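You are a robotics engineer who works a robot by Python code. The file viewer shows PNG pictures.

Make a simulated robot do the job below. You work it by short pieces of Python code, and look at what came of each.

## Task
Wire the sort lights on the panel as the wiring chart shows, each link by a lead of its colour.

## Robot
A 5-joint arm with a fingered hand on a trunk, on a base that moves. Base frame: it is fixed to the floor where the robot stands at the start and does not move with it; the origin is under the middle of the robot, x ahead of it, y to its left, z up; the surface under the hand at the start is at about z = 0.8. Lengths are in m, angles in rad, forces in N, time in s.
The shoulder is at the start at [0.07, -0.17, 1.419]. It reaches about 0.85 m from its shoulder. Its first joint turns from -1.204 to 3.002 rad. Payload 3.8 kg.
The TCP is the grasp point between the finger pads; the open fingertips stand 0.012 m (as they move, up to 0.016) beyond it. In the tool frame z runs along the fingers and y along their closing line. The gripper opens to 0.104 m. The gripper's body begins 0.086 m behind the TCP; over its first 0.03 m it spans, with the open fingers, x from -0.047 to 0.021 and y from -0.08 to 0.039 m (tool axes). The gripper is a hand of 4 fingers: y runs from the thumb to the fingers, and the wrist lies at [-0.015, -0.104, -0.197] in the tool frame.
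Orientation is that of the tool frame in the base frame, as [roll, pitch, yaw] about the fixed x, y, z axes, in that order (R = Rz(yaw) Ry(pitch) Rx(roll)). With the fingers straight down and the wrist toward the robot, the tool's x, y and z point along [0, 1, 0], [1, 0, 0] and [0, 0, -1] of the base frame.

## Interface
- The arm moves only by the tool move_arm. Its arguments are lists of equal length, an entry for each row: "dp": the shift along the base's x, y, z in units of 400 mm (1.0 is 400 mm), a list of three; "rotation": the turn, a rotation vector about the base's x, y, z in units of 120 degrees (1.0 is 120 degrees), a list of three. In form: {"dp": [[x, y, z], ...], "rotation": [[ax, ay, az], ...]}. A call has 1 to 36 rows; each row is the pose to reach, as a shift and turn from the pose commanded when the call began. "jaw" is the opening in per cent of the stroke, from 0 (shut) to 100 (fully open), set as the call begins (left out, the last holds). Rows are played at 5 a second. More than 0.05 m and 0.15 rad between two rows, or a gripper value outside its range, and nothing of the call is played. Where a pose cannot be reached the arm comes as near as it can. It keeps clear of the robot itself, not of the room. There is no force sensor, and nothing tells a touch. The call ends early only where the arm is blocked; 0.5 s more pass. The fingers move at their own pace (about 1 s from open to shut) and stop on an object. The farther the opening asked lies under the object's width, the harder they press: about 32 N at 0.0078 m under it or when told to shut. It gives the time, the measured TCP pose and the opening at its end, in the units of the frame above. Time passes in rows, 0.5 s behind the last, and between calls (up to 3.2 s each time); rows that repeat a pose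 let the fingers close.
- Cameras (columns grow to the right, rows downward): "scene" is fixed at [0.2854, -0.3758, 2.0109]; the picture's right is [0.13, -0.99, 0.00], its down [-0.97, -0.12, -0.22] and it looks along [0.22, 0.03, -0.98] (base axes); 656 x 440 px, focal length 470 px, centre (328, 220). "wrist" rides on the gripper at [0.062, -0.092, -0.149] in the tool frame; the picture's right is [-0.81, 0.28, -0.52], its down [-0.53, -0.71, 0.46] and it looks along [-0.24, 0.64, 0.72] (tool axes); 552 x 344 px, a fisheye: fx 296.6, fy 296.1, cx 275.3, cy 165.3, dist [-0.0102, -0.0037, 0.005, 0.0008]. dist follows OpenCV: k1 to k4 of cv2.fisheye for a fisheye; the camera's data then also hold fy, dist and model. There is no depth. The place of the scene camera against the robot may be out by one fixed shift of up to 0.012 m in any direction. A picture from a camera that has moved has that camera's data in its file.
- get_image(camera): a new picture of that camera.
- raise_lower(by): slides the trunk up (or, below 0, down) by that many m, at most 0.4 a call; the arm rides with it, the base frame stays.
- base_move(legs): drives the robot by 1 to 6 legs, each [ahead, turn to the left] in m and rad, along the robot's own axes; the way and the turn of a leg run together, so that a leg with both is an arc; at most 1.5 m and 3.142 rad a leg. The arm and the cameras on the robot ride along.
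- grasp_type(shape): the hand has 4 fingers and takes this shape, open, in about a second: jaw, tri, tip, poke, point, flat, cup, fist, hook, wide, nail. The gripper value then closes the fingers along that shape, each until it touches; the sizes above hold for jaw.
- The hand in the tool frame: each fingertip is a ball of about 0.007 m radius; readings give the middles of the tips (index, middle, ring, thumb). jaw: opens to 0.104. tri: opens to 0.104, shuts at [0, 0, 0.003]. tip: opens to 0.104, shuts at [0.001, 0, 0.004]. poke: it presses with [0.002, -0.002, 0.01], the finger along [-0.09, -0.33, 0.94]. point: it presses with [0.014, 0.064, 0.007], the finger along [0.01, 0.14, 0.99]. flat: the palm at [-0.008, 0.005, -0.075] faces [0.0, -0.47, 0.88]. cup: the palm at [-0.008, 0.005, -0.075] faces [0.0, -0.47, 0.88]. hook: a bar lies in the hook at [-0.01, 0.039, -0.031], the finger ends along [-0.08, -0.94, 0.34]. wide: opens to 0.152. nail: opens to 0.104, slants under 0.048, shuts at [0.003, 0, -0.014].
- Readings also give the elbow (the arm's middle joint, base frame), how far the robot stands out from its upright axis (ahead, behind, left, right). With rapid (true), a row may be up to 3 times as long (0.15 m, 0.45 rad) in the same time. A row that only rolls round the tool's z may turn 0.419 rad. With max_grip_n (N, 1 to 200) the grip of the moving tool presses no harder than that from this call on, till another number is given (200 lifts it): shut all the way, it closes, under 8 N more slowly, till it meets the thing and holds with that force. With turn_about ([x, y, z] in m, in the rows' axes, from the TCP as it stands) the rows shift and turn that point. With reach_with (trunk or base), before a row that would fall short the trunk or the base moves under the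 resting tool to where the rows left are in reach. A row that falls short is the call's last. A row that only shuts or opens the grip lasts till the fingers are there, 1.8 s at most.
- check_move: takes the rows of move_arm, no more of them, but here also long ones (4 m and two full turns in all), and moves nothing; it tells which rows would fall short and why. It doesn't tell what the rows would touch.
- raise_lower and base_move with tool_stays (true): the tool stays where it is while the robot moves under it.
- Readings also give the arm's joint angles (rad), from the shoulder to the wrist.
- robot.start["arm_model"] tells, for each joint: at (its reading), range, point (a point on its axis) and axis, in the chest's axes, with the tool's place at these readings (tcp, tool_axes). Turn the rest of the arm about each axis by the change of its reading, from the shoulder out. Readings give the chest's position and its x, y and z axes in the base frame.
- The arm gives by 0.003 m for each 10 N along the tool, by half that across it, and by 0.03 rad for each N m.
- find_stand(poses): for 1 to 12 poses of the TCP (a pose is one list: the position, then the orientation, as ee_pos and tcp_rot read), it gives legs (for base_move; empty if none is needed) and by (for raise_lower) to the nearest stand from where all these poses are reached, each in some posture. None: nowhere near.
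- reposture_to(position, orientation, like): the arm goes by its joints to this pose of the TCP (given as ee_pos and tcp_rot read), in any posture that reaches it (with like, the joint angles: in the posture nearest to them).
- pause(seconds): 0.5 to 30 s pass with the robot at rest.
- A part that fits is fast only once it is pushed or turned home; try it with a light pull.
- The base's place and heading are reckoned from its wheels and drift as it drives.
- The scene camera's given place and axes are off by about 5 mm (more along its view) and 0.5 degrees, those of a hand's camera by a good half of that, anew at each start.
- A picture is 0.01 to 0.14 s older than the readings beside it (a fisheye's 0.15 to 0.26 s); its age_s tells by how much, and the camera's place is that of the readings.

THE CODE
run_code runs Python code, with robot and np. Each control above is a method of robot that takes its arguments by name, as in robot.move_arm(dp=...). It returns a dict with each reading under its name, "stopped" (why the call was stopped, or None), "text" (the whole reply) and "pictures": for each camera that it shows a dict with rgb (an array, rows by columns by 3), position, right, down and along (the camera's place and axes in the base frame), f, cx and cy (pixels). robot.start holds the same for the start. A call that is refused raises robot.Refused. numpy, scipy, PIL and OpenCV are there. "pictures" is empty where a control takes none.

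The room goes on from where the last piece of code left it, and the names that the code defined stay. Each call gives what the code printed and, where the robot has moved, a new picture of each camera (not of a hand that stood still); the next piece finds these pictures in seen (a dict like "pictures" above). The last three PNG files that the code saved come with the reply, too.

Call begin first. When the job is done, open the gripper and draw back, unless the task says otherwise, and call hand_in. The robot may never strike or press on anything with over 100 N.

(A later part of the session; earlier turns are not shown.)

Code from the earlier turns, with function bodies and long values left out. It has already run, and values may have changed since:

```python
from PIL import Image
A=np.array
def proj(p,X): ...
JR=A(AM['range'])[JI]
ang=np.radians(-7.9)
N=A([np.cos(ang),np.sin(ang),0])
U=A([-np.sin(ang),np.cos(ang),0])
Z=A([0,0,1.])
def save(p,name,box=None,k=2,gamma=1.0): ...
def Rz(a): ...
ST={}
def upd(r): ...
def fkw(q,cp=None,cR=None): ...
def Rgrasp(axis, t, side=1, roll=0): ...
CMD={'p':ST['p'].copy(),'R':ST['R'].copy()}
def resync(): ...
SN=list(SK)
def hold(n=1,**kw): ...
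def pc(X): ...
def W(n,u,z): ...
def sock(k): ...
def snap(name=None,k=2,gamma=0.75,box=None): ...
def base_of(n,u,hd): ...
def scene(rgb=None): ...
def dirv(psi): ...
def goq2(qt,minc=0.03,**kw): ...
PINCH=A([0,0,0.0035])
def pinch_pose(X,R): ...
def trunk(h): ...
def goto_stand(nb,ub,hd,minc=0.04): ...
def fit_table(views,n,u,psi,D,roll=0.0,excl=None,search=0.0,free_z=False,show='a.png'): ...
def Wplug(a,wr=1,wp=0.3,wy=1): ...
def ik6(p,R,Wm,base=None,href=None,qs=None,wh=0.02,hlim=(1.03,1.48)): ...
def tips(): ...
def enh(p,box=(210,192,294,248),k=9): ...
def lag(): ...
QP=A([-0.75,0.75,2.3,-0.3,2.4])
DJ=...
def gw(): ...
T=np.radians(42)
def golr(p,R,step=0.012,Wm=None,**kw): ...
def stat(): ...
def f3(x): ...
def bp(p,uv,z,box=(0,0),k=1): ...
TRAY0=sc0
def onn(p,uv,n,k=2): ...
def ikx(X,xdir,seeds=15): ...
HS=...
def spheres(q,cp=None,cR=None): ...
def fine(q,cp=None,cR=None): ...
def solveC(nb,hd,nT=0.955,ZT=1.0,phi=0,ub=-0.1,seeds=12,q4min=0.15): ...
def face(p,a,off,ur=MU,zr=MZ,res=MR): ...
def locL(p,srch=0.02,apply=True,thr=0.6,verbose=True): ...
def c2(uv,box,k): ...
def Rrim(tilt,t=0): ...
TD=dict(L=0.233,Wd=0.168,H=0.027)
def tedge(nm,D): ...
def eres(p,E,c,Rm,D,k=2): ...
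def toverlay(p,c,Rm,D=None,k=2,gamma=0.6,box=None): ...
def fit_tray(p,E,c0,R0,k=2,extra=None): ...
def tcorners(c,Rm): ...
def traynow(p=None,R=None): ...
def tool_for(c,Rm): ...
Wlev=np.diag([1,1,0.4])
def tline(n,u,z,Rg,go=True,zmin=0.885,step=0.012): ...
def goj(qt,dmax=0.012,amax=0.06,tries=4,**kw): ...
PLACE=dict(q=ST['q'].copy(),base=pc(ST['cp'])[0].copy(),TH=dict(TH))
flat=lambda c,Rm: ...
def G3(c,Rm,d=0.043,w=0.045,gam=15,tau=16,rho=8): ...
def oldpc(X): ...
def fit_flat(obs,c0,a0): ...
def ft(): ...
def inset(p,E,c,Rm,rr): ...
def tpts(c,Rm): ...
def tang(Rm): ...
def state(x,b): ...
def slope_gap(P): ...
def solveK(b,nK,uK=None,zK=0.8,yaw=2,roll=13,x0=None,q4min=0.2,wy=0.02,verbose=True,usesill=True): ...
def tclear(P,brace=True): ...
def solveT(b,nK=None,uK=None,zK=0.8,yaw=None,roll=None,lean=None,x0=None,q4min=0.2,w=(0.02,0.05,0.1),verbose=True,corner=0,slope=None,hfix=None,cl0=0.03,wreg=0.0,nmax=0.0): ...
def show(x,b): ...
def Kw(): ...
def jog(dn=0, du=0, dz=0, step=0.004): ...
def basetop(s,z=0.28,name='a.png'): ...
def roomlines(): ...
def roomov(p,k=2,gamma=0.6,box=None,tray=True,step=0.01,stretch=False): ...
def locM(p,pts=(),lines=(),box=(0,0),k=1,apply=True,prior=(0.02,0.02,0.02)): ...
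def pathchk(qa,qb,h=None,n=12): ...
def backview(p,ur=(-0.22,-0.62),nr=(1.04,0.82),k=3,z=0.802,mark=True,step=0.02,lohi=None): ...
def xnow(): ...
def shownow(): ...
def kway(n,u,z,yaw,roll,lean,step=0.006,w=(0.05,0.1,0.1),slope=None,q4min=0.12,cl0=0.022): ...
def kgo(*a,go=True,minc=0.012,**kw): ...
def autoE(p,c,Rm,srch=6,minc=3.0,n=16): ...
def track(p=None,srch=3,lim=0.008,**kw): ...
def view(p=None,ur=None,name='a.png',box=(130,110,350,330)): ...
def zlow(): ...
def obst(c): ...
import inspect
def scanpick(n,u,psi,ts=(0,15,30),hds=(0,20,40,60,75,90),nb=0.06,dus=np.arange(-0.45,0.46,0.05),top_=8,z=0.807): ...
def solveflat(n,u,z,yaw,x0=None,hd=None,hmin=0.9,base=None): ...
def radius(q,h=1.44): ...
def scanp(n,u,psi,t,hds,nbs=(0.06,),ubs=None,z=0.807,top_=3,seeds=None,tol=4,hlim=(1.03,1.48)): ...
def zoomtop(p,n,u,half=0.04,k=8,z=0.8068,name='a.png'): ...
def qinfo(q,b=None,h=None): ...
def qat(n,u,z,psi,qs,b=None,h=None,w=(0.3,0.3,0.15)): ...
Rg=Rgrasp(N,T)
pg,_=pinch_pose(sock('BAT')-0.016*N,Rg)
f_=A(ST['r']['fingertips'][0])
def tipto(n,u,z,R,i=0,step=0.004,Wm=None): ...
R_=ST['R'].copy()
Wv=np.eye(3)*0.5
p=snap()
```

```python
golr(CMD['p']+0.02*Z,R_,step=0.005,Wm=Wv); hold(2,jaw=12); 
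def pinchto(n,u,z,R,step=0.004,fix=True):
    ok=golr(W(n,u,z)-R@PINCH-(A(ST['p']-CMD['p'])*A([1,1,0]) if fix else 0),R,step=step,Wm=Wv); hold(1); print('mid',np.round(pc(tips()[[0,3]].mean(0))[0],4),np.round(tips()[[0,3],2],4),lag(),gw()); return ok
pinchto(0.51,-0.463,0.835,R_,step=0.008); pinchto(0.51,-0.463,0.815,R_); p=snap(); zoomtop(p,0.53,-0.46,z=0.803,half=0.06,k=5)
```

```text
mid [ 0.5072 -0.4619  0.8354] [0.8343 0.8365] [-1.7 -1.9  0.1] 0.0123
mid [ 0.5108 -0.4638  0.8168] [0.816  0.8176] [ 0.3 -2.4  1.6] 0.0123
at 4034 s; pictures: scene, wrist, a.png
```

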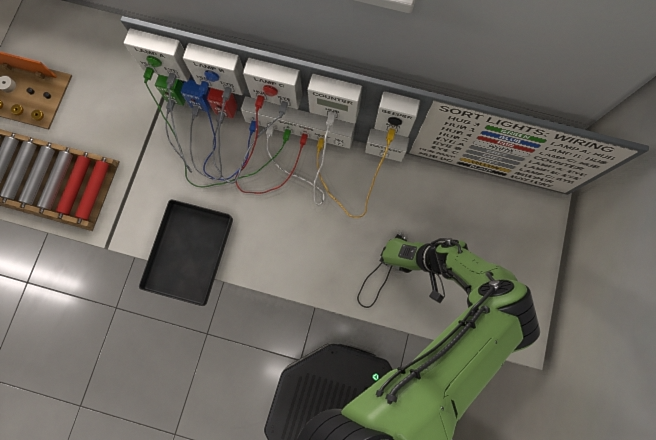

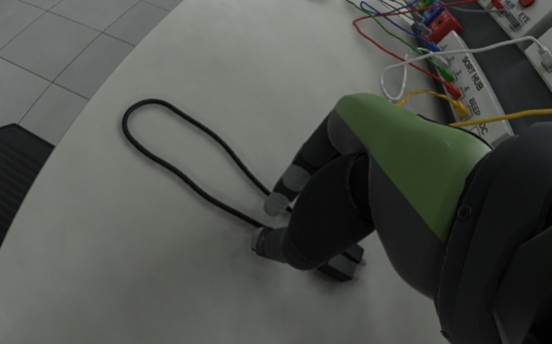

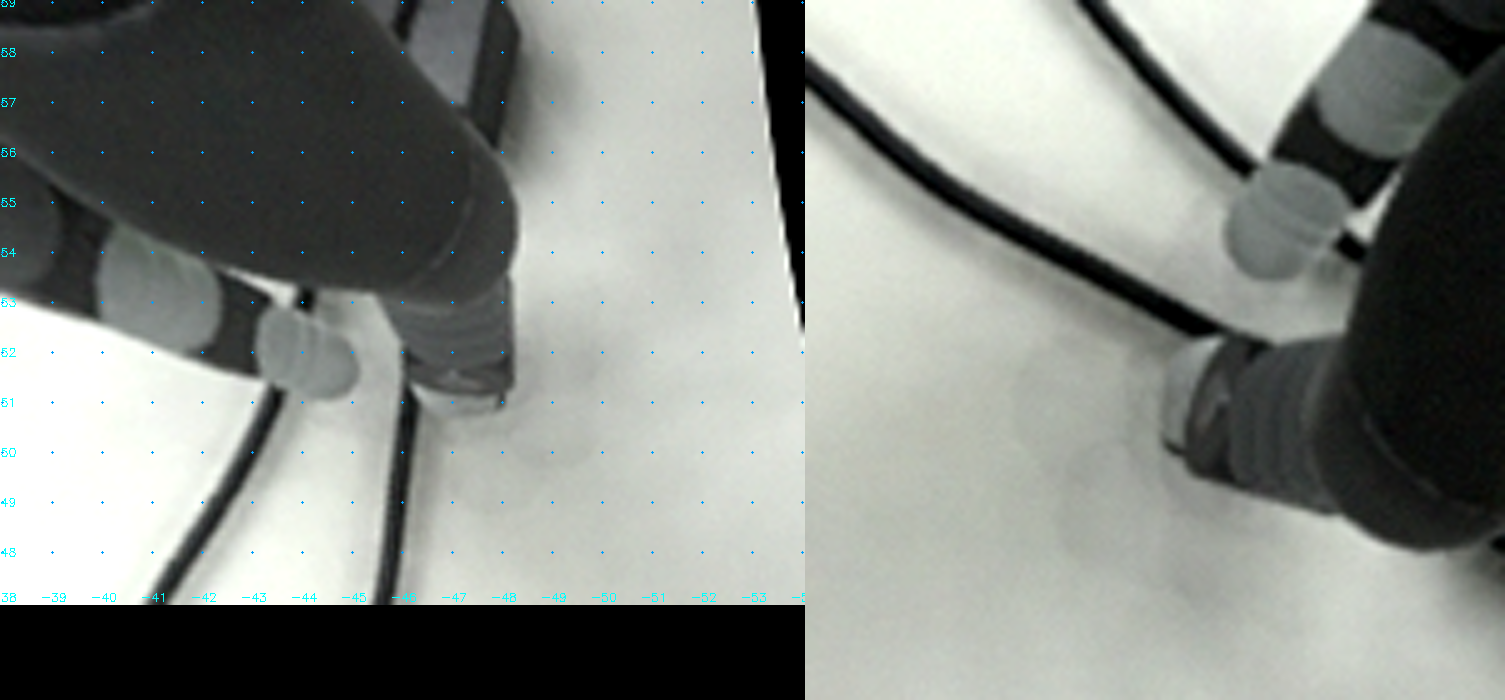

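```python
golr(CMD['p']-(tips()[[0,3],2].min()-0.8082)*Z,R_,step=0.003,Wm=Wv); hold(1); print(np.round(pc(tips())[[0,3]],4))
golr(CMD['p']+0.042*N-0.0095*U,R_,step=0.003,Wm=Wv); hold(1); print(np.round(pc(tips())[[0,3]],4)); p1=snap()
hold(5,jaw=0,max_grip_n=5); p=snap(); print(gw(),np.round(pc(tips())[[0,3]],4)); save(np.hstack([enh(x,box=(200,160,330,290),k=5) for x in (p1,p)]),'a.png',k=1)
```

```text
[[ 0.5115 -0.45    0.809 ]
 [ 0.5084 -0.4771  0.8105]]
[[ 0.5538 -0.4586  0.8108]
 [ 0.5499 -0.4857  0.8117]]
0.0005 [[ 0.5524 -0.4651  0.8107]
 [ 0.5512 -0.4807  0.812 ]]
at 4042 s; pictures: scene, wrist, a.png
```

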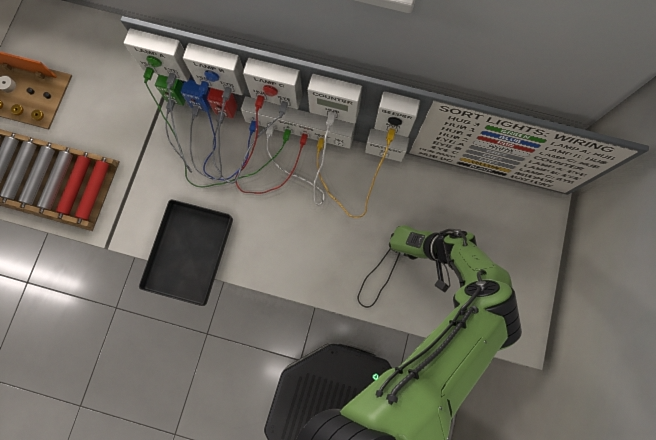

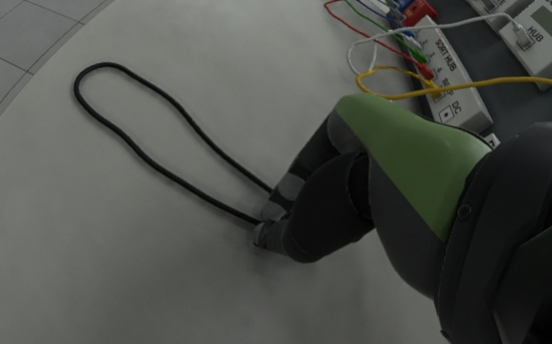

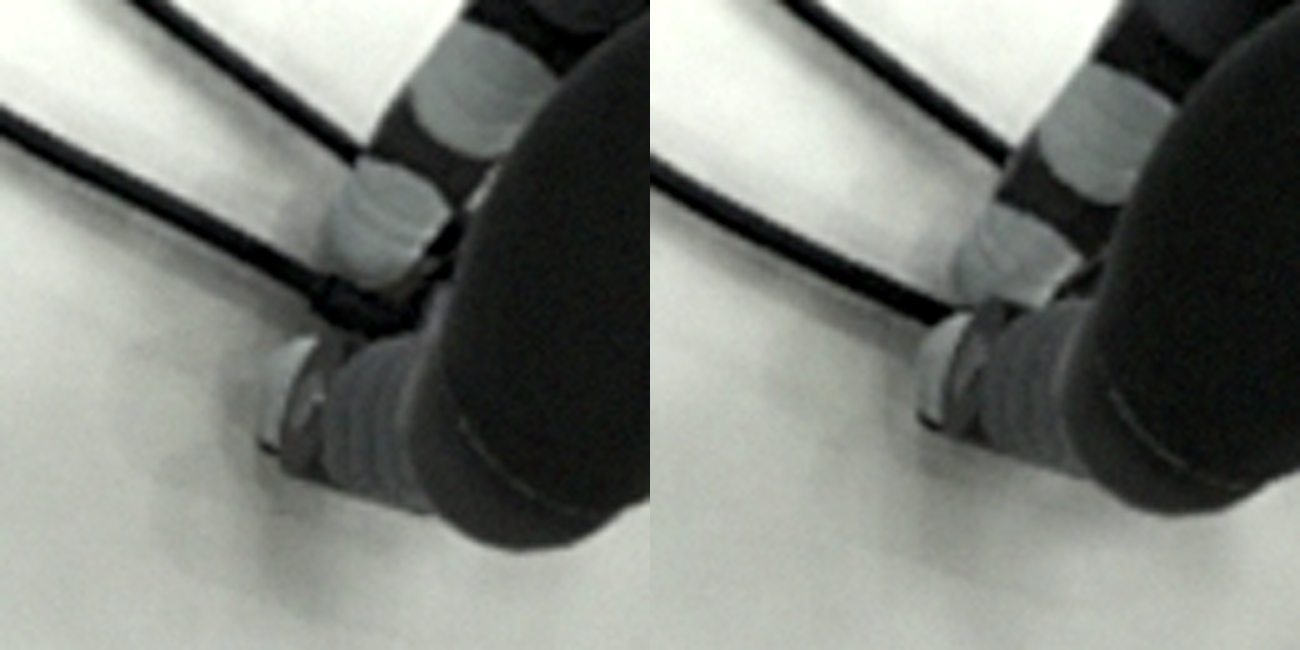

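```python
golr(CMD['p']-0.002*Z,R_,step=0.002,Wm=Wv); golr(CMD['p']-0.06*U,R_,step=0.003,Wm=Wv); hold(1); print(gw(),np.round(pc(tips())[[0,3]],4)); hold(3,jaw=16); golr(CMD['p']+0.02*Z,R_,step=0.005,Wm=Wv); trunk(1.485); hold(2,jaw=60); golr(W(0.6,-0.50,0.88),R_,step=0.008,Wm=Wv); hold(1); p=snap(); stat()
Image.fromarray(backview(p,ur=(-0.34,-0.64),nr=(0.66,0.36),z=0.803,mark=False)).save('a.png')
```

```text
-0.0008 [[ 0.5536 -0.5243  0.8089]
 [ 0.5534 -0.5387  0.8098]]
tool [ 0.6   -0.501  0.877] base [ 0.015 -0.474  1.486] 88.6 gw 0.0617
at 4055 s; pictures: scene, wrist, a.png
```

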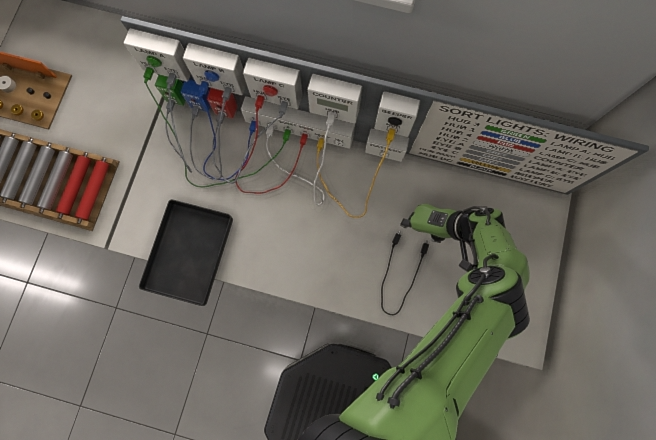

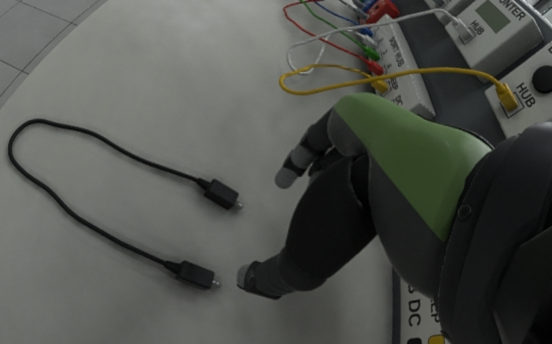

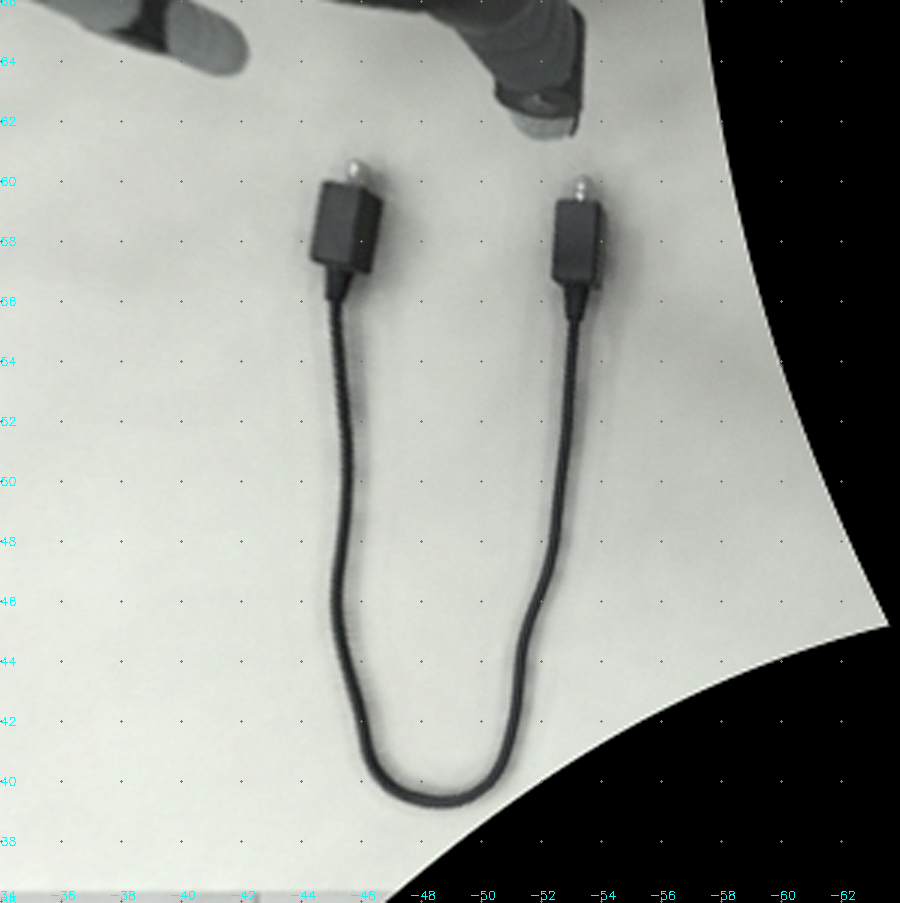

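```python
PB1=fit_table([p],0.581,-0.459,-10,DJ,search=0.004,show=None); PB2=fit_table([p],0.577,-0.534,-2,DJ,search=0.004,show=None)
sc=scene(); pw=p
def dense(P,n=30): P=A(P,float); return np.vstack([a+(b-a)*np.linspace(0,1,n,endpoint=False)[:,None] for a,b in zip(P[:-1],P[1:])])
def cord3d(spts,wpoly,pw):
    D_=dense(wpoly); out=[]
    for s in spts:
        zs=np.linspace(0.80,1.03,231); X=A([bp(sc,A(s,float),z) if False else None for z in zs]) if False else None
        d=sc['along']+(s[0]-sc['cx'])/sc['f']*sc['right']+(s[1]-sc['cy'])/sc['f']*sc['down']; X=sc['position']+((zs-sc['position'][2])/d[2])[:,None]*d
        uv=proj(pw,X); e=np.linalg.norm(uv[:,None]-D_[None],axis=2).min(1); i=e.argmin(); out.append(np.r_[pc(X[i])[0],e[i]])
    return A(out)
YC=cord3d([(386,146),(380,161),(374,176),(369,191),(366,205),(364,213)],[(500,87),(480,72),(440,70),(400,74),(360,80),(320,90),(295,92),(281,83)],pw); print(np.round(YC,3))
WC=cord3d([(328,128),(325,142),(324,155),(321,168),(316,180),(314,192)],[(460,22),(440,14),(410,15),(380,22),(340,35),(310,42),(290,50),(288,65)],pw); print(np.round(WC,3))
save(enh(p,box=(260,0,552,150),k=5),'a.png',k=1)
```

```text
plug [ 0.5833 -0.4578  0.8072] -9.6 cost 0.28
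plug [ 0.5777 -0.534   0.8072] -4.2 cost 0.2
[[ 0.737 -0.368  1.014  0.456]
 [ 0.706 -0.363  0.993  0.576]
 [ 0.68  -0.359  0.959  0.221]
 [ 0.652 -0.357  0.922  0.262]
 [ 0.627 -0.359  0.885  0.156]
 [ 0.61  -0.359  0.869  0.218]]
[[ 0.744 -0.231  1.017  0.355]
 [ 0.717 -0.231  0.997  0.196]
 [ 0.695 -0.234  0.973  0.248]
 [ 0.674 -0.232  0.937  0.445]
 [ 0.655 -0.223  0.894  0.336]
 [ 0.632 -0.223  0.862  0.267]]
at 4055 s; pictures: a.png
```

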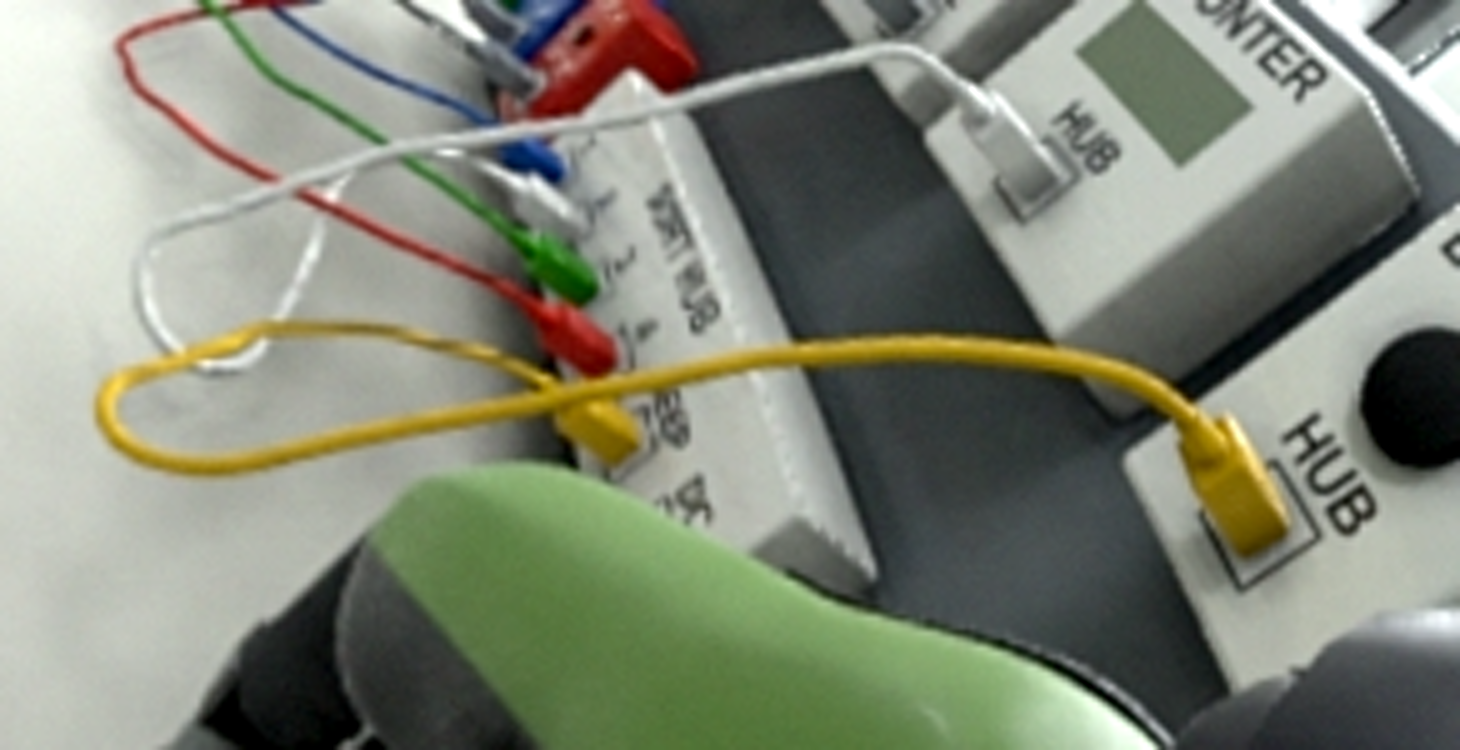

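```python
def both(pl,k,hds,nbs,ubs,top_=8):
    L=[]; a=dirv(np.radians(pl[2])); R1=Rgrasp(a,T); p1,_=pinch_pose(W(pl[0],pl[1],0.807),R1); R2=Rgrasp(N,T); p2,_=pinch_pose(sock(k)-0.022*N,R2)
    for nb in nbs:
        for hd in hds:
            for ub in ubs:
                b=base_of(nb,ub,np.radians(hd)); o=[]; cost=0
                for p_,R,a_,wp in ((p2,R2,N,1),(p1,R1,a,0.6)):
                    h,q,B,ep,er=ik6(p_,R,Wplug(a_,1,wp,1),base=b,href=1.25,qs=A([-0.1,0.92,1.2,-1.0,2.45]),wh=0.003)
                    pts=pc(fkw(q,A([b[0],b[1],h]),Rz(b[2]))[2][2:4]); mg=min((q-JR[:,0]).min(),(JR[:,1]-q).min(),q[2]-0.1)
                    if ep>0.002 or np.abs(er).max()>3 or q[2]<0.3 or pts[:,2].min()<0.9: break
                    cost+=np.linalg.norm(er)+0.3/mg; o.append((round(h,3),np.round(q,2).tolist(),np.round(er,1).tolist()))
                else: L.append((round(cost,2),nb,round(ub,3),hd,o))
    L.sort(key=lambda l:l[0]); print(len(L))
    for l in L[:top_]: print(l)
    return L
L=both(PB1,'BAT',(5,10,15,20,25),(0.05,0.02),np.arange(-0.05,0.26,0.05))
```

```text
32
(np.float64(0.71), 0.05, np.float64(0.2), 5, [(np.float64(1.139), [0.72, 0.7, 0.95, -0.98, 1.63], [0.0, -0.0, 0.0]), (np.float64(1.26), [0.14, 0.84, 0.95, -0.67, 2.15], [-0.0, -0.0, -0.0])])
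(np.float64(0.8), 0.02, np.float64(0.15), 10, [(np.float64(1.082), [0.74, 0.76, 1.09, -1.18, 1.67], [0.0, -0.0, 0.0]), (np.float64(1.247), [0.01, 0.9, 1.13, -0.83, 2.31], [0.0, 0.0, 0.0])])
(np.float64(0.83), 0.05, np.float64(0.15), 10, [(np.float64(1.173), [0.51, 0.76, 1.13, -1.05, 1.82], [0.0, 0.0, 0.0]), (np.float64(1.257), [-0.13, 0.93, 1.22, -0.83, 2.42], [-0.0, -0.0, -0.0])])
(np.float64(0.86), 0.05, np.float64(0.2), 10, [(np.float64(1.217), [0.6, 0.76, 0.78, -0.77, 1.76], [0.0, 0.0, 0.0]), (np.float64(1.281), [0.04, 0.89, 0.87, -0.58, 2.29], [-0.0, -0.0, -0.0])])
(np.float64(0.91), 0.02, np.float64(0.2), 10, [(np.float64(1.147), [0.78, 0.76, 0.76, -0.87, 1.64], [0.0, -0.0, 0.0]), (np.float64(1.269), [0.19, 0.86, 0.76, -0.58, 2.17], [-0.0, -0.0, -0.0])])
(np.float64(0.91), 0.02, np.float64(0.15), 15, [(np.float64(1.193), [0.53, 0.8, 0.93, -0.92, 1.86], [0.0, 0.0, 0.0]), (np.float64(1.272), [-0.1, 0.94, 1.05, -0.75, 2.46], [-0.0, -0.0, -0.0])])
(np.float64(1.02), 0.02, np.float64(0.1), 15, [(np.float64(1.139), [0.51, 0.8, 1.22, -1.19, 1.88], [0.0, 0.0, 0.0]), (np.float64(1.25), [-0.2, 0.96, 1.32, -0.97, 2.54], [-0.0, -0.0, -0.0])])
(np.float64(1.07), 0.05, np.float64(0.15), 15, [(np.float64(1.236), [0.38, 0.81, 1.0, -0.88, 1.97], [0.0, 0.0, 0.0]), (np.float64(1.275), [-0.26, 0.98, 1.15, -0.77, 2.59], [-0.0, -0.0, -0.0])])
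at 4055 s; pictures: none, as the robot has not moved
```

```python
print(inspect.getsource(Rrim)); print(Wlev); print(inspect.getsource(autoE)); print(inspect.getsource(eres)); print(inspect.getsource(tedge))
print(type(TRAY0), TRAY0.keys() if isinstance(TRAY0,dict) else np.shape(TRAY0)); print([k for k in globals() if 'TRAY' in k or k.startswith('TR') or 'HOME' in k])
s0=TRAY0 if isinstance(TRAY0,dict) else scene(TRAY0)
save(np.hstack([enh(s0,box=(0,0,260,320),k=3),enh(scene(),box=(0,0,260,320),k=3)]),'a.png',k=1)
```

```text
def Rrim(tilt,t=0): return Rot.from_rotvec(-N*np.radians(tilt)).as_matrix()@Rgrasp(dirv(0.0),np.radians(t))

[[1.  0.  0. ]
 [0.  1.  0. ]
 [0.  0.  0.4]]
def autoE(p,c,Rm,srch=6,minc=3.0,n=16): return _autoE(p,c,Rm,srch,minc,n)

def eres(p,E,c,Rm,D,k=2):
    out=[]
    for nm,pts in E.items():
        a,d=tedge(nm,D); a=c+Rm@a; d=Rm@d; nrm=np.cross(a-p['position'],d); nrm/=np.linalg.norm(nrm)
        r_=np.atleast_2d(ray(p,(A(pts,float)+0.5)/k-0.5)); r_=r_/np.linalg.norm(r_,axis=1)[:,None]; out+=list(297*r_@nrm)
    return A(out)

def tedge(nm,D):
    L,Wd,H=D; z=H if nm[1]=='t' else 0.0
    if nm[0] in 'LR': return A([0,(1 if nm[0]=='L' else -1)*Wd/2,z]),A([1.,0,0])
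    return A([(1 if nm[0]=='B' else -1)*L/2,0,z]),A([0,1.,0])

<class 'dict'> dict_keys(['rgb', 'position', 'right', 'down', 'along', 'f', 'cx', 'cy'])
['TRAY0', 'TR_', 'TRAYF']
at 4055 s; pictures: a.png
```

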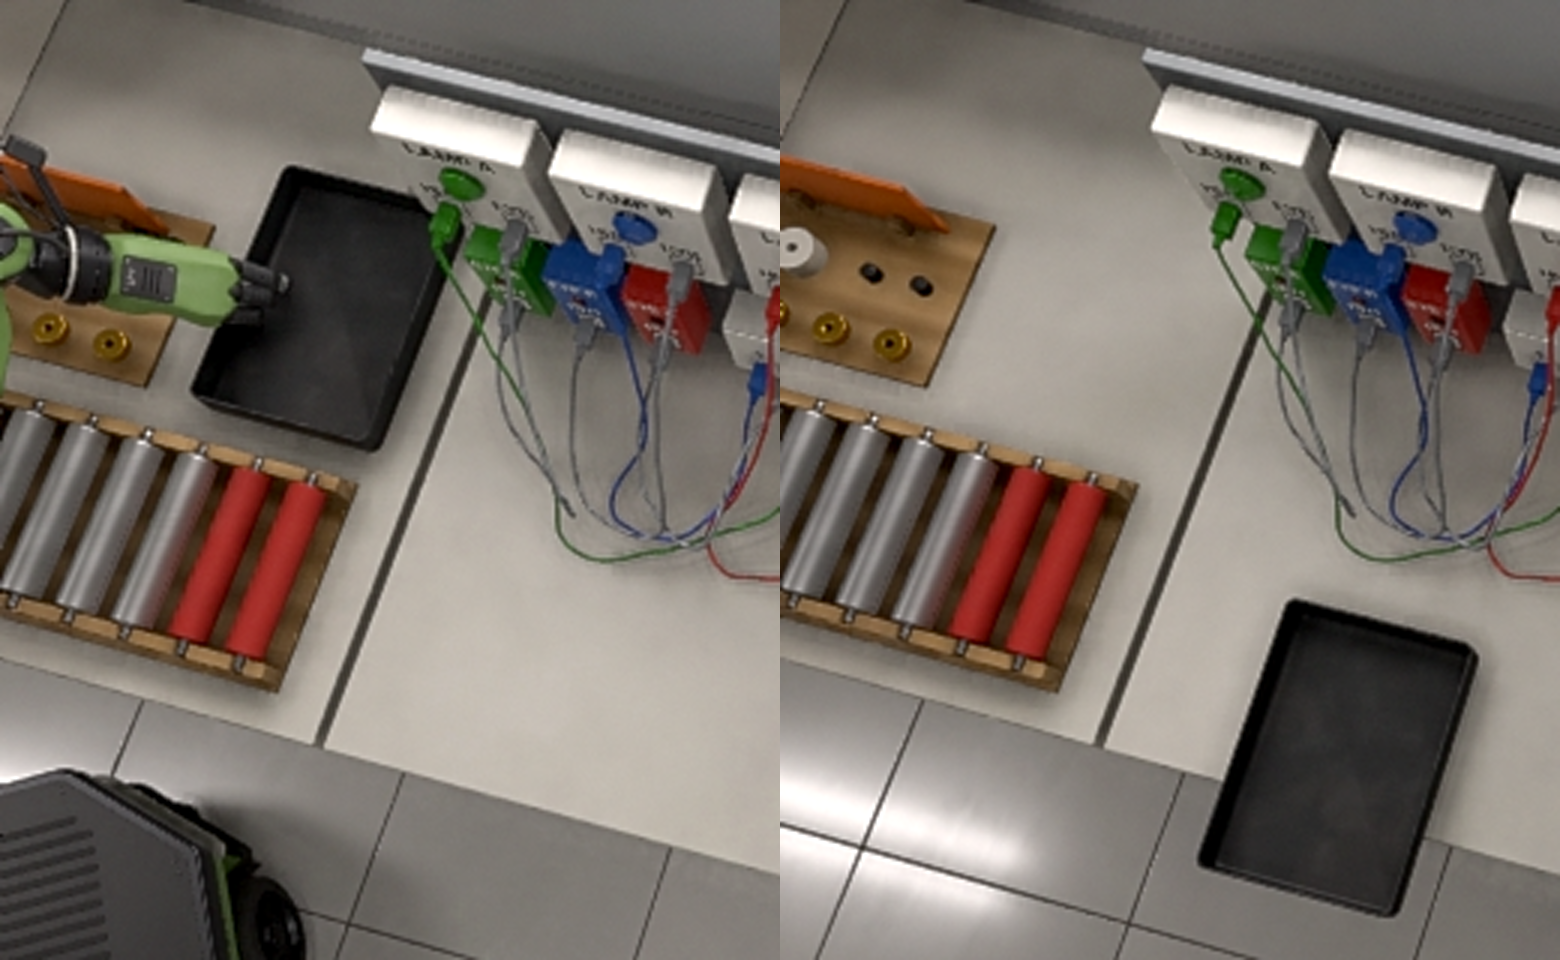

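```python
sc=scene()
def sbp(px,z,k=3): 
    s=(A(px,float)+0.5)/k-0.5; d=sc['along']+(s[0]-sc['cx'])/sc['f']*sc['right']+(s[1]-sc['cy'])/sc['f']*sc['down']; return pc(sc['position']+(z-sc['position'][2])/d[2]*d)[0]
home=A([sbp(x,0.831) for x in [(286,164),(378,454),(189,399)]]); cur=A([sbp(x,0.831) for x in [(507,596),(616,920),(415,864),(702,648)]]); print(np.round(home,3),np.round((home[0]+home[1])/2,3)); print(np.round(cur,3),np.round(cur.mean(0),3))
HOME=(home[0]+home[1])/2; print('home yaw',np.degrees(np.arctan2(*(home[0]-home[2])[[1,0]])),'cur yaw',np.degrees(np.arctan2(*(cur[0]-cur[2])[[1,0]])))
def rimscan(n,u,yaw,hds,nbs,ubs,z=0.819,top_=5):
    R=Rz(np.radians(yaw))@Rrim(15); p_=W(n,u,z)+Rz(np.radians(yaw))@U*(TD['Wd']/2-0.001); L=[]
    for nb in nbs:
        for hd in hds:
            for ub in ubs:
                b=base_of(nb,ub,np.radians(hd)); h,q,B,ep,er=ik6(p_,R,np.eye(3),base=b,href=1.28,qs=A([0.1,0.9,0.8,-1.4,1.9]),wh=0.003)
                mg=min((q-JR[:,0]).min(),(JR[:,1]-q).min(),q[2]-0.1)
                if ep<0.002 and np.abs(er).max()<2 and q[2]>0.3: L.append((round(np.linalg.norm(er)+0.3/mg,2),nb,round(ub,3),hd,round(h,3),np.round(q,2).tolist()))
    L.sort(key=lambda l:l[0]); print(len(L))
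    for l in L[:top_]: print(l)
    return L
L=rimscan(0.408,0.054,0,(40,46,52),(-0.28,-0.24,-0.21),(0.45,0.5,0.55))
L=rimscan(HOME[0],HOME[1],-14,(26,32,39,46),(0.03,0.05),(0.8,0.85,0.9,0.95))
L=rimscan(HOME[0],HOME[1],0,(39,46,52),(0.03,0.05),(0.75,0.8,0.85))
```

```text
[[0.87  0.476 0.831]
 [0.622 0.294 0.831]
 [0.628 0.476 0.831]] [0.746 0.385 0.831]
[[ 0.528  0.141  0.831]
 [ 0.289 -0.037  0.831]
 [ 0.29   0.139  0.831]
 [ 0.527 -0.037  0.831]] [0.408 0.051 0.831]
home yaw 0.19559681134689494 cur yaw 0.4457869096963493
21
(np.float64(0.49), -0.21, 0.55, 40, np.float64(1.358), [0.09, 0.81, 0.71, -1.3, 1.97])
(np.float64(0.51), -0.28, 0.55, 40, np.float64(1.257), [0.29, 0.93, 0.7, -1.42, 1.78])
(np.float64(0.51), -0.24, 0.55, 40, np.float64(1.323), [0.17, 0.86, 0.69, -1.34, 1.9])
(np.float64(0.54), -0.21, 0.45, 46, np.float64(1.38), [0.04, 0.75, 0.82, -1.46, 2.1])
(np.float64(0.56), -0.24, 0.45, 46, np.float64(1.35), [0.12, 0.79, 0.79, -1.48, 2.04])
4
(np.float64(0.83), 0.05, 0.9, 46, np.float64(1.094), [0.56, 1.19, 0.51, -1.65, 1.64])
(np.float64(0.97), 0.05, 0.85, 46, np.float64(1.145), [0.51, 1.09, 0.59, -1.7, 1.76])
(np.float64(1.96), 0.05, 0.8, 46, np.float64(1.142), [0.48, 1.04, 0.76, -1.85, 1.81])
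(np.float64(3.26), 0.05, 0.95, 46, np.float64(1.032), [0.63, 1.31, 0.47, -1.58, 1.52])
14
(np.float64(0.56), 0.05, 0.8, 46, np.float64(1.29), [0.26, 0.88, 0.69, -1.47, 1.9])
(np.float64(0.62), 0.03, 0.8, 46, np.float64(1.251), [0.31, 0.93, 0.71, -1.52, 1.83])
(np.float64(0.67), 0.03, 0.75, 52, np.float64(1.295), [0.31, 0.89, 0.55, -1.44, 1.93])
(np.float64(0.69), 0.05, 0.75, 52, np.float64(1.328), [0.26, 0.84, 0.54, -1.4, 1.99])
(np.float64(0.73), 0.03, 0.85, 46, np.float64(1.255), [0.36, 0.96, 0.51, -1.35, 1.78])
at 4055 s; pictures: none, as the robot has not moved
```

```python
L=rimscan(HOME[0],HOME[1],10,(46,52,58,64),(0.05,),(0.65,0.7,0.75,0.8,0.85),top_=8)
L=rimscan(0.408,0.051,5,(46,52,58),(-0.22,-0.18,-0.14),(0.4,0.45,0.5,0.55),top_=10)
a,B,_=fkw(PLACE['q'],A([*base_of(-0.2101,0.5665,0)[:2],1.3511]),Rz(ang+np.radians(46))); M=np.stack([N,U,Z]); print(pc(a),np.round(M@B,2),np.round(M@B@PLACE['TH']['R'],2),pc(a+B@PLACE['TH']['c']))
```

```text
12
(np.float64(0.44), 0.05, 0.8, 46, np.float64(1.336), [0.1, 0.84, 0.77, -1.32, 1.91])
(np.float64(0.53), 0.05, 0.75, 52, np.float64(1.367), [0.09, 0.8, 0.66, -1.29, 2.0])
(np.float64(0.53), 0.05, 0.65, 58, np.float64(1.372), [0.1, 0.76, 0.74, -1.44, 2.08])
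(np.float64(0.58), 0.05, 0.7, 52, np.float64(1.344), [0.08, 0.79, 0.88, -1.49, 2.01])
(np.float64(0.63), 0.05, 0.75, 46, np.float64(1.31), [0.08, 0.83, 0.99, -1.53, 1.92])
(np.float64(0.67), 0.05, 0.85, 46, np.float64(1.344), [0.14, 0.87, 0.55, -1.12, 1.87])
(np.float64(0.71), 0.05, 0.7, 58, np.float64(1.391), [0.12, 0.77, 0.53, -1.24, 2.07])
(np.float64(0.9), 0.05, 0.8, 52, np.float64(1.373), [0.14, 0.83, 0.43, -1.09, 1.96])
23
(np.float64(0.4), -0.14, 0.5, 46, np.float64(1.44), [-0.22, 0.69, 0.87, -1.25, 2.22])
(np.float64(0.44), -0.14, 0.45, 52, np.float64(1.464), [-0.2, 0.64, 0.78, -1.24, 2.3])
(np.float64(0.46), -0.18, 0.5, 46, np.float64(1.422), [-0.1, 0.73, 0.75, -1.22, 2.14])
(np.float64(0.48), -0.22, 0.4, 52, np.float64(1.409), [-0.01, 0.71, 0.77, -1.38, 2.16])
(np.float64(0.5), -0.18, 0.4, 52, np.float64(1.431), [-0.11, 0.67, 0.88, -1.41, 2.24])
(np.float64(0.51), -0.22, 0.45, 46, np.float64(1.38), [-0.02, 0.76, 0.89, -1.42, 2.08])
(np.float64(0.52), -0.18, 0.45, 46, np.float64(1.404), [-0.13, 0.72, 0.99, -1.43, 2.16])
(np.float64(0.53), -0.22, 0.5, 46, np.float64(1.395), [0.02, 0.77, 0.66, -1.22, 2.05])
(np.float64(0.54), -0.14, 0.4, 52, np.float64(1.444), [-0.23, 0.63, 1.01, -1.45, 2.32])
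(np.float64(0.55), -0.18, 0.45, 52, np.float64(1.448), [-0.08, 0.68, 0.65, -1.2, 2.22])
[[0.411  0.1553 0.8185]] [[ 0.99  0.17  0.04]
 [ 0.17 -0.91 -0.38]
 [-0.03  0.38 -0.92]] [[ 1.   -0.01  0.  ]
 [ 0.01  1.   -0.  ]
 [-0.    0.    1.  ]] [[0.4044 0.0702 0.8018]]
at 4055 s; pictures: none, as the robot has not moved
```

```python
for s in np.linspace(0,1,6): qinfo(ST['q']+(QP-ST['q'])*s)
qm=qat(0.48,-0.42,0.97,160,ST['q']); 
for s in np.linspace(0,1,4): qinfo(ST['q']+(qm-ST['q'])*s)
for s in np.linspace(0,1,4): qinfo(qm+(QP-qm)*s)
```

```text
[-0.83  0.78  0.64  0.79  0.9 ] tcp [ 0.6  -0.5   0.88] x [-0.98  0.19 -0.  ] z [ 0. -0. -1.] el/wr [[0.42, -0.57, 1.3], [0.59, -0.61, 1.08]] clr [0.06 0.13 0.2  0.41]
[-0.81  0.77  0.97  0.57  1.2 ] tcp [ 0.53 -0.39  0.87] x [-0.9   0.34  0.26] z [-0.23  0.14 -0.96] el/wr [[0.42, -0.57, 1.3], [0.55, -0.52, 1.05]] clr [0.05 0.17 0.23 0.29]
[-0.8   0.77  1.3   0.35  1.5 ] tcp [ 0.45 -0.29  0.89] x [-0.73  0.44  0.53] z [-0.44  0.28 -0.85] el/wr [[0.42, -0.57, 1.29], [0.49, -0.44, 1.05]] clr [0.08 0.23 0.23 0.2 ]
[-0.78  0.76  1.64  0.13  1.8 ] tcp [ 0.36 -0.2   0.95] x [-0.48  0.47  0.74] z [-0.62  0.42 -0.67] el/wr [[0.42, -0.57, 1.29], [0.43, -0.37, 1.08]] clr [0.14 0.3  0.23 0.15]
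[-0.77  0.76  1.97 -0.08  2.1 ] tcp [ 0.28 -0.14  1.04] x [-0.18  0.47  0.86] z [-0.73  0.52 -0.44] el/wr [[0.41, -0.56, 1.29], [0.36, -0.32, 1.14]] clr [0.22 0.33 0.24 0.2 ]
[-0.75  0.75  2.3  -0.3   2.4 ] tcp [ 0.22 -0.11  1.15] x [0.13 0.44 0.89] z [-0.79  0.59 -0.18] el/wr [[0.41, -0.56, 1.28], [0.31, -0.31, 1.22]] clr [0.31 0.33 0.24 0.29]
[-0.83  0.78  0.64  0.79  0.9 ] tcp [ 0.6  -0.5   0.88] x [-0.98  0.19 -0.  ] z [ 0. -0. -1.] el/wr [[0.42, -0.57, 1.3], [0.59, -0.61, 1.08]] clr [0.06 0.13 0.2  0.41]
[-0.92  0.85  0.8   0.87  0.9 ] tcp [ 0.57 -0.47  0.91] x [-1.    0.01  0.09] z [-0.09  0.07 -0.99] el/wr [[0.44, -0.57, 1.33], [0.6, -0.58, 1.09]] clr [0.09 0.13 0.23 0.37]
[-1.01  0.92  0.96  0.96  0.9 ] tcp [ 0.53 -0.44  0.94] x [-0.97 -0.16  0.2 ] z [-0.22  0.11 -0.97] el/wr [[0.45, -0.57, 1.35], [0.6, -0.56, 1.11]] clr [0.11 0.13 0.23 0.35]
[-1.1   0.99  1.11  1.05  0.89] tcp [ 0.48 -0.42  0.97] x [-0.89 -0.32  0.31] z [-0.36  0.12 -0.92] el/wr [[0.47, -0.57, 1.38], [0.59, -0.54, 1.12]] clr [0.14 0.14 0.23 0.35]
[-1.1   0.99  1.11  1.05  0.89] tcp [ 0.48 -0.42  0.97] x [-0.89 -0.32  0.31] z [-0.36  0.12 -0.92] el/wr [[0.47, -0.57, 1.38], [0.59, -0.54, 1.12]] clr [0.14 0.14 0.23 0.35]
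[-0.98  0.91  1.51  0.6   1.39] tcp [ 0.38 -0.3   0.97] x [-0.77  0.06  0.63] z [-0.61  0.2  -0.77] el/wr [[0.45, -0.57, 1.35], [0.49, -0.44, 1.1]] clr [0.15 0.24 0.23 0.24]
[-0.87  0.83  1.9   0.15  1.9 ] tcp [ 0.28 -0.19  1.03] x [-0.39  0.34  0.85] z [-0.78  0.38 -0.51] el/wr [[0.43, -0.57, 1.32], [0.39, -0.36, 1.13]] clr [0.22 0.33 0.23 0.21]
[-0.75  0.75  2.3  -0.3   2.4 ] tcp [ 0.22 -0.11  1.15] x [0.13 0.44 0.89] z [-0.79  0.59 -0.18] el/wr [[0.41, -0.56, 1.28], [0.31, -0.31, 1.22]] clr [0.31 0.33 0.24 0.29]
at 4055 s; pictures: none, as the robot has not moved
```

```python
ok=goq2(qm,minc=0.04) and goq2(QP,minc=0.05); print(ok); upd(robot.grasp_type(shape='jaw')); resync(); hold(2,jaw=40,max_grip_n=32)
if ok: print(goto_stand(-0.20,0.53,46)); stat()
Rg=Rz(np.radians(5))@Rrim(15); pg=W(0.408,0.051+0.084,0.819); h,q,B,ep,er=ik6(pg,Rg,np.eye(3),href=1.38,qs=A([0.0,0.8,0.7,-1.2,2.05]),wh=0.003); print(h,q,ep,er)
for s in np.linspace(0,1,5): qinfo(ST['q']+(q-ST['q'])*s)
```

```text
True
True
tool [0.191 0.645 1.149] base [-0.2    0.518  1.487] 46.0 gw 0.0431
1.4070945849265812 [-0.0024  0.7675  0.6045 -1.1457  2.0633] 1.230523392528038e-10 [-0.  0. -0.]
[-0.76  0.76  2.31 -0.3   2.4 ] tcp [0.19 0.65 1.15] x [0.4  0.24 0.89] z [-0.18  0.97 -0.18] el/wr [[0.04, 0.18, 1.29], [0.13, 0.44, 1.22]] clr [0.33 0.61 0.98 0.29]
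[-0.57  0.76  1.88 -0.51  2.32] tcp [0.34 0.55 1.01] x [0.46 0.47 0.75] z [ 0.11  0.81 -0.58] el/wr [[0.06, 0.21, 1.26], [0.21, 0.42, 1.15]] clr [0.18 0.46 1.01 0.12]
[-0.38  0.76  1.46 -0.72  2.23] tcp [0.44 0.41 0.93] x [0.65 0.55 0.53] z [ 0.3   0.46 -0.84] el/wr [[0.1, 0.24, 1.25], [0.29, 0.39, 1.1]] clr [0.11 0.32 1.04 0.05]
[-0.19  0.76  1.03 -0.94  2.15] tcp [0.46 0.26 0.9 ] x [0.87 0.41 0.27] z [ 0.27  0.05 -0.96] el/wr [[0.13, 0.27, 1.24], [0.35, 0.34, 1.08]] clr [0.08 0.29 1.06 0.02]
[-0.    0.77  0.6  -1.15  2.06] tcp [0.41 0.13 0.9 ] x [ 1.    0.09 -0.  ] z [ 0.02 -0.26 -0.97] el/wr [[0.16, 0.31, 1.24], [0.38, 0.28, 1.06]] clr [0.07 0.3  0.93 0.05]
at 4074 s; pictures: scene, wrist
```

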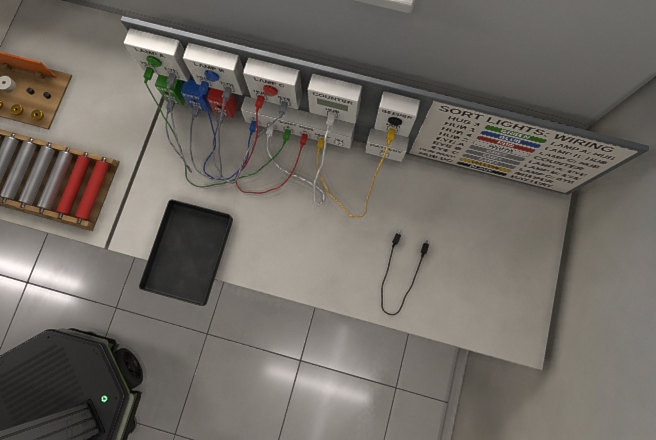

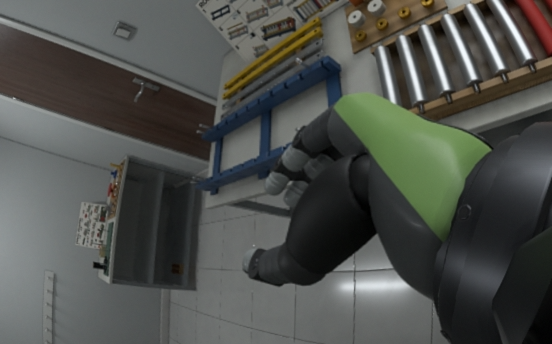

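```python
qG,hG=q.copy(),h
qh=ik6(W(0.40,0.16,1.02),Rg,np.diag([0.3,0.3,0.1]),href=1.485,qs=A([-0.1,0.8,1.2,-1.5,2.05]),wh=5,hlim=(1.48,1.49))[1]
for s in np.linspace(0,1,5): qinfo(ST['q']+(qh-ST['q'])*s)
for s in np.linspace(0,1,4): qinfo(qh+(qG-qh)*s)
print(goq2(qh,minc=0.05)); hold(1); p=snap(); x=locL(p,apply=False); stat(); save(toverlay(p,W(0.408,0.051,0.801),np.stack([N,U,Z],1)),'a.png',k=1)
```

```text
[-0.76  0.76  2.31 -0.3   2.4 ] tcp [0.19 0.65 1.15] x [0.4  0.24 0.89] z [-0.18  0.97 -0.18] el/wr [[0.04, 0.18, 1.29], [0.13, 0.44, 1.22]] clr [0.33 0.61 0.98 0.29]
[-0.66  0.8   2.06 -0.65  2.35] tcp [0.29 0.56 1.04] x [0.47 0.51 0.72] z [ 0.06  0.79 -0.61] el/wr [[0.06, 0.19, 1.28], [0.18, 0.43, 1.18]] clr [0.2  0.5  0.99 0.15]
[-0.56  0.84  1.82 -1.01  2.3 ] tcp [0.37 0.43 0.97] x [0.64 0.62 0.46] z [ 0.24  0.4  -0.88] el/wr [[0.09, 0.21, 1.28], [0.24, 0.41, 1.15]] clr [0.15 0.39 1.01 0.09]
[-0.46  0.89  1.58 -1.36  2.24] tcp [0.41 0.28 0.97] x [0.84 0.5  0.19] z [ 0.26 -0.08 -0.96] el/wr [[0.11, 0.22, 1.28], [0.3, 0.38, 1.14]] clr [0.15 0.34 1.02 0.09]
[-0.36  0.93  1.34 -1.71  2.19] tcp [0.4  0.16 1.02] x [0.98 0.18 0.  ] z [ 0.09 -0.49 -0.87] el/wr [[0.14, 0.23, 1.29], [0.35, 0.34, 1.14]] clr [0.18 0.33 0.96 0.16]
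[-0.36  0.93  1.34 -1.71  2.19] tcp [0.4  0.16 1.02] x [0.98 0.18 0.  ] z [ 0.09 -0.49 -0.87] el/wr [[0.14, 0.23, 1.29], [0.35, 0.34, 1.14]] clr [0.18 0.33 0.96 0.16]
[-0.24  0.88  1.09 -1.52  2.15] tcp [0.41 0.14 0.98] x [0.99 0.14 0.01] z [ 0.07 -0.42 -0.9 ] el/wr [[0.14, 0.25, 1.27], [0.37, 0.32, 1.11]] clr [0.14 0.31 0.94 0.12]
[-0.12  0.82  0.85 -1.33  2.11] tcp [0.42 0.13 0.94] x [0.99 0.11 0.01] z [ 0.04 -0.34 -0.94] el/wr [[0.15, 0.28, 1.25], [0.38, 0.3, 1.09]] clr [0.11 0.3  0.93 0.09]
[-0.    0.77  0.6  -1.15  2.06] tcp [0.41 0.13 0.9 ] x [ 1.    0.09 -0.  ] z [ 0.02 -0.26 -0.97] el/wr [[0.16, 0.31, 1.24], [0.38, 0.28, 1.06]] clr [0.07 0.3  0.93 0.05]
True
locL n 5 shift mm [  8.7 -16.6  -0.5] yaw 0.08 rms 0.16 sig [1.3 1.3 0.8 3.5]
tool [0.4  0.16 1.02] base [-0.199  0.518  1.487] 46.0 gw 0.0431
at 4082 s; pictures: scene, wrist, a.png
```

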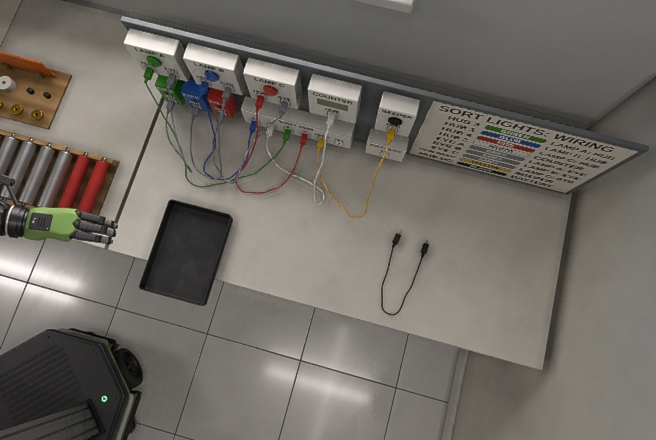

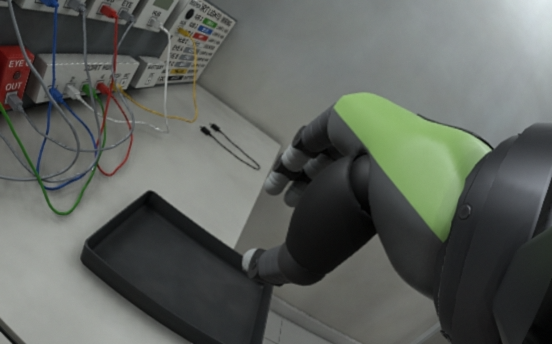

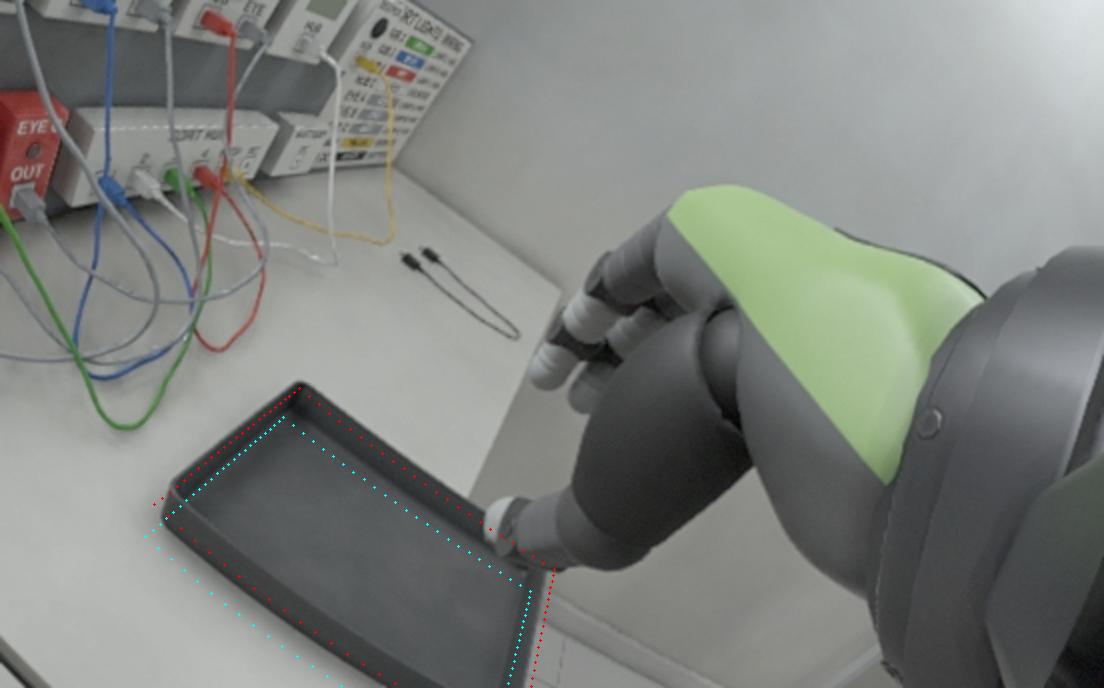

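```python
locL(p); stat(); c0=W(0.408,0.051,0.801); Rm0=np.stack([N,U,Z],1); im1=toverlay(p,c0,Rm0,box=(60,170,320,344),k=3)
Rg=Rz(np.radians(5))@Rrim(15); pg=W(0.408,0.051+0.084,0.819); hG,qG,B,ep,er=ik6(pg,Rg,np.eye(3),href=1.38,qs=qG,wh=0.003); print(hG,qG,ep,er)
print(goq2(qG,minc=0.03)); hold(1); p=snap(); stat(); im2=toverlay(p,c0,Rm0,box=(60,100,360,344),k=3)
Image.fromarray(np.hstack([np.pad(im1,((0,im2.shape[0]-im1.shape[0]),(0,0),(0,0))),im2])).save('a.png')
```

```text
locL n 5 shift mm [  8.7 -16.6  -0.5] yaw 0.08 rms 0.16 sig [1.3 1.3 0.8 3.5]
tool [0.392 0.177 1.02 ] base [-0.207  0.536  1.487] 45.9 gw 0.0431
1.4007274249078219 [ 0.0439  0.7882  0.5007 -1.0737  2.0241] 9.858831910279537e-11 [-0.  0. -0.]
True
tool [0.409 0.135 0.906] base [-0.207  0.536  1.487] 45.9 gw 0.0431
at 4084 s; pictures: scene, wrist, a.png
```

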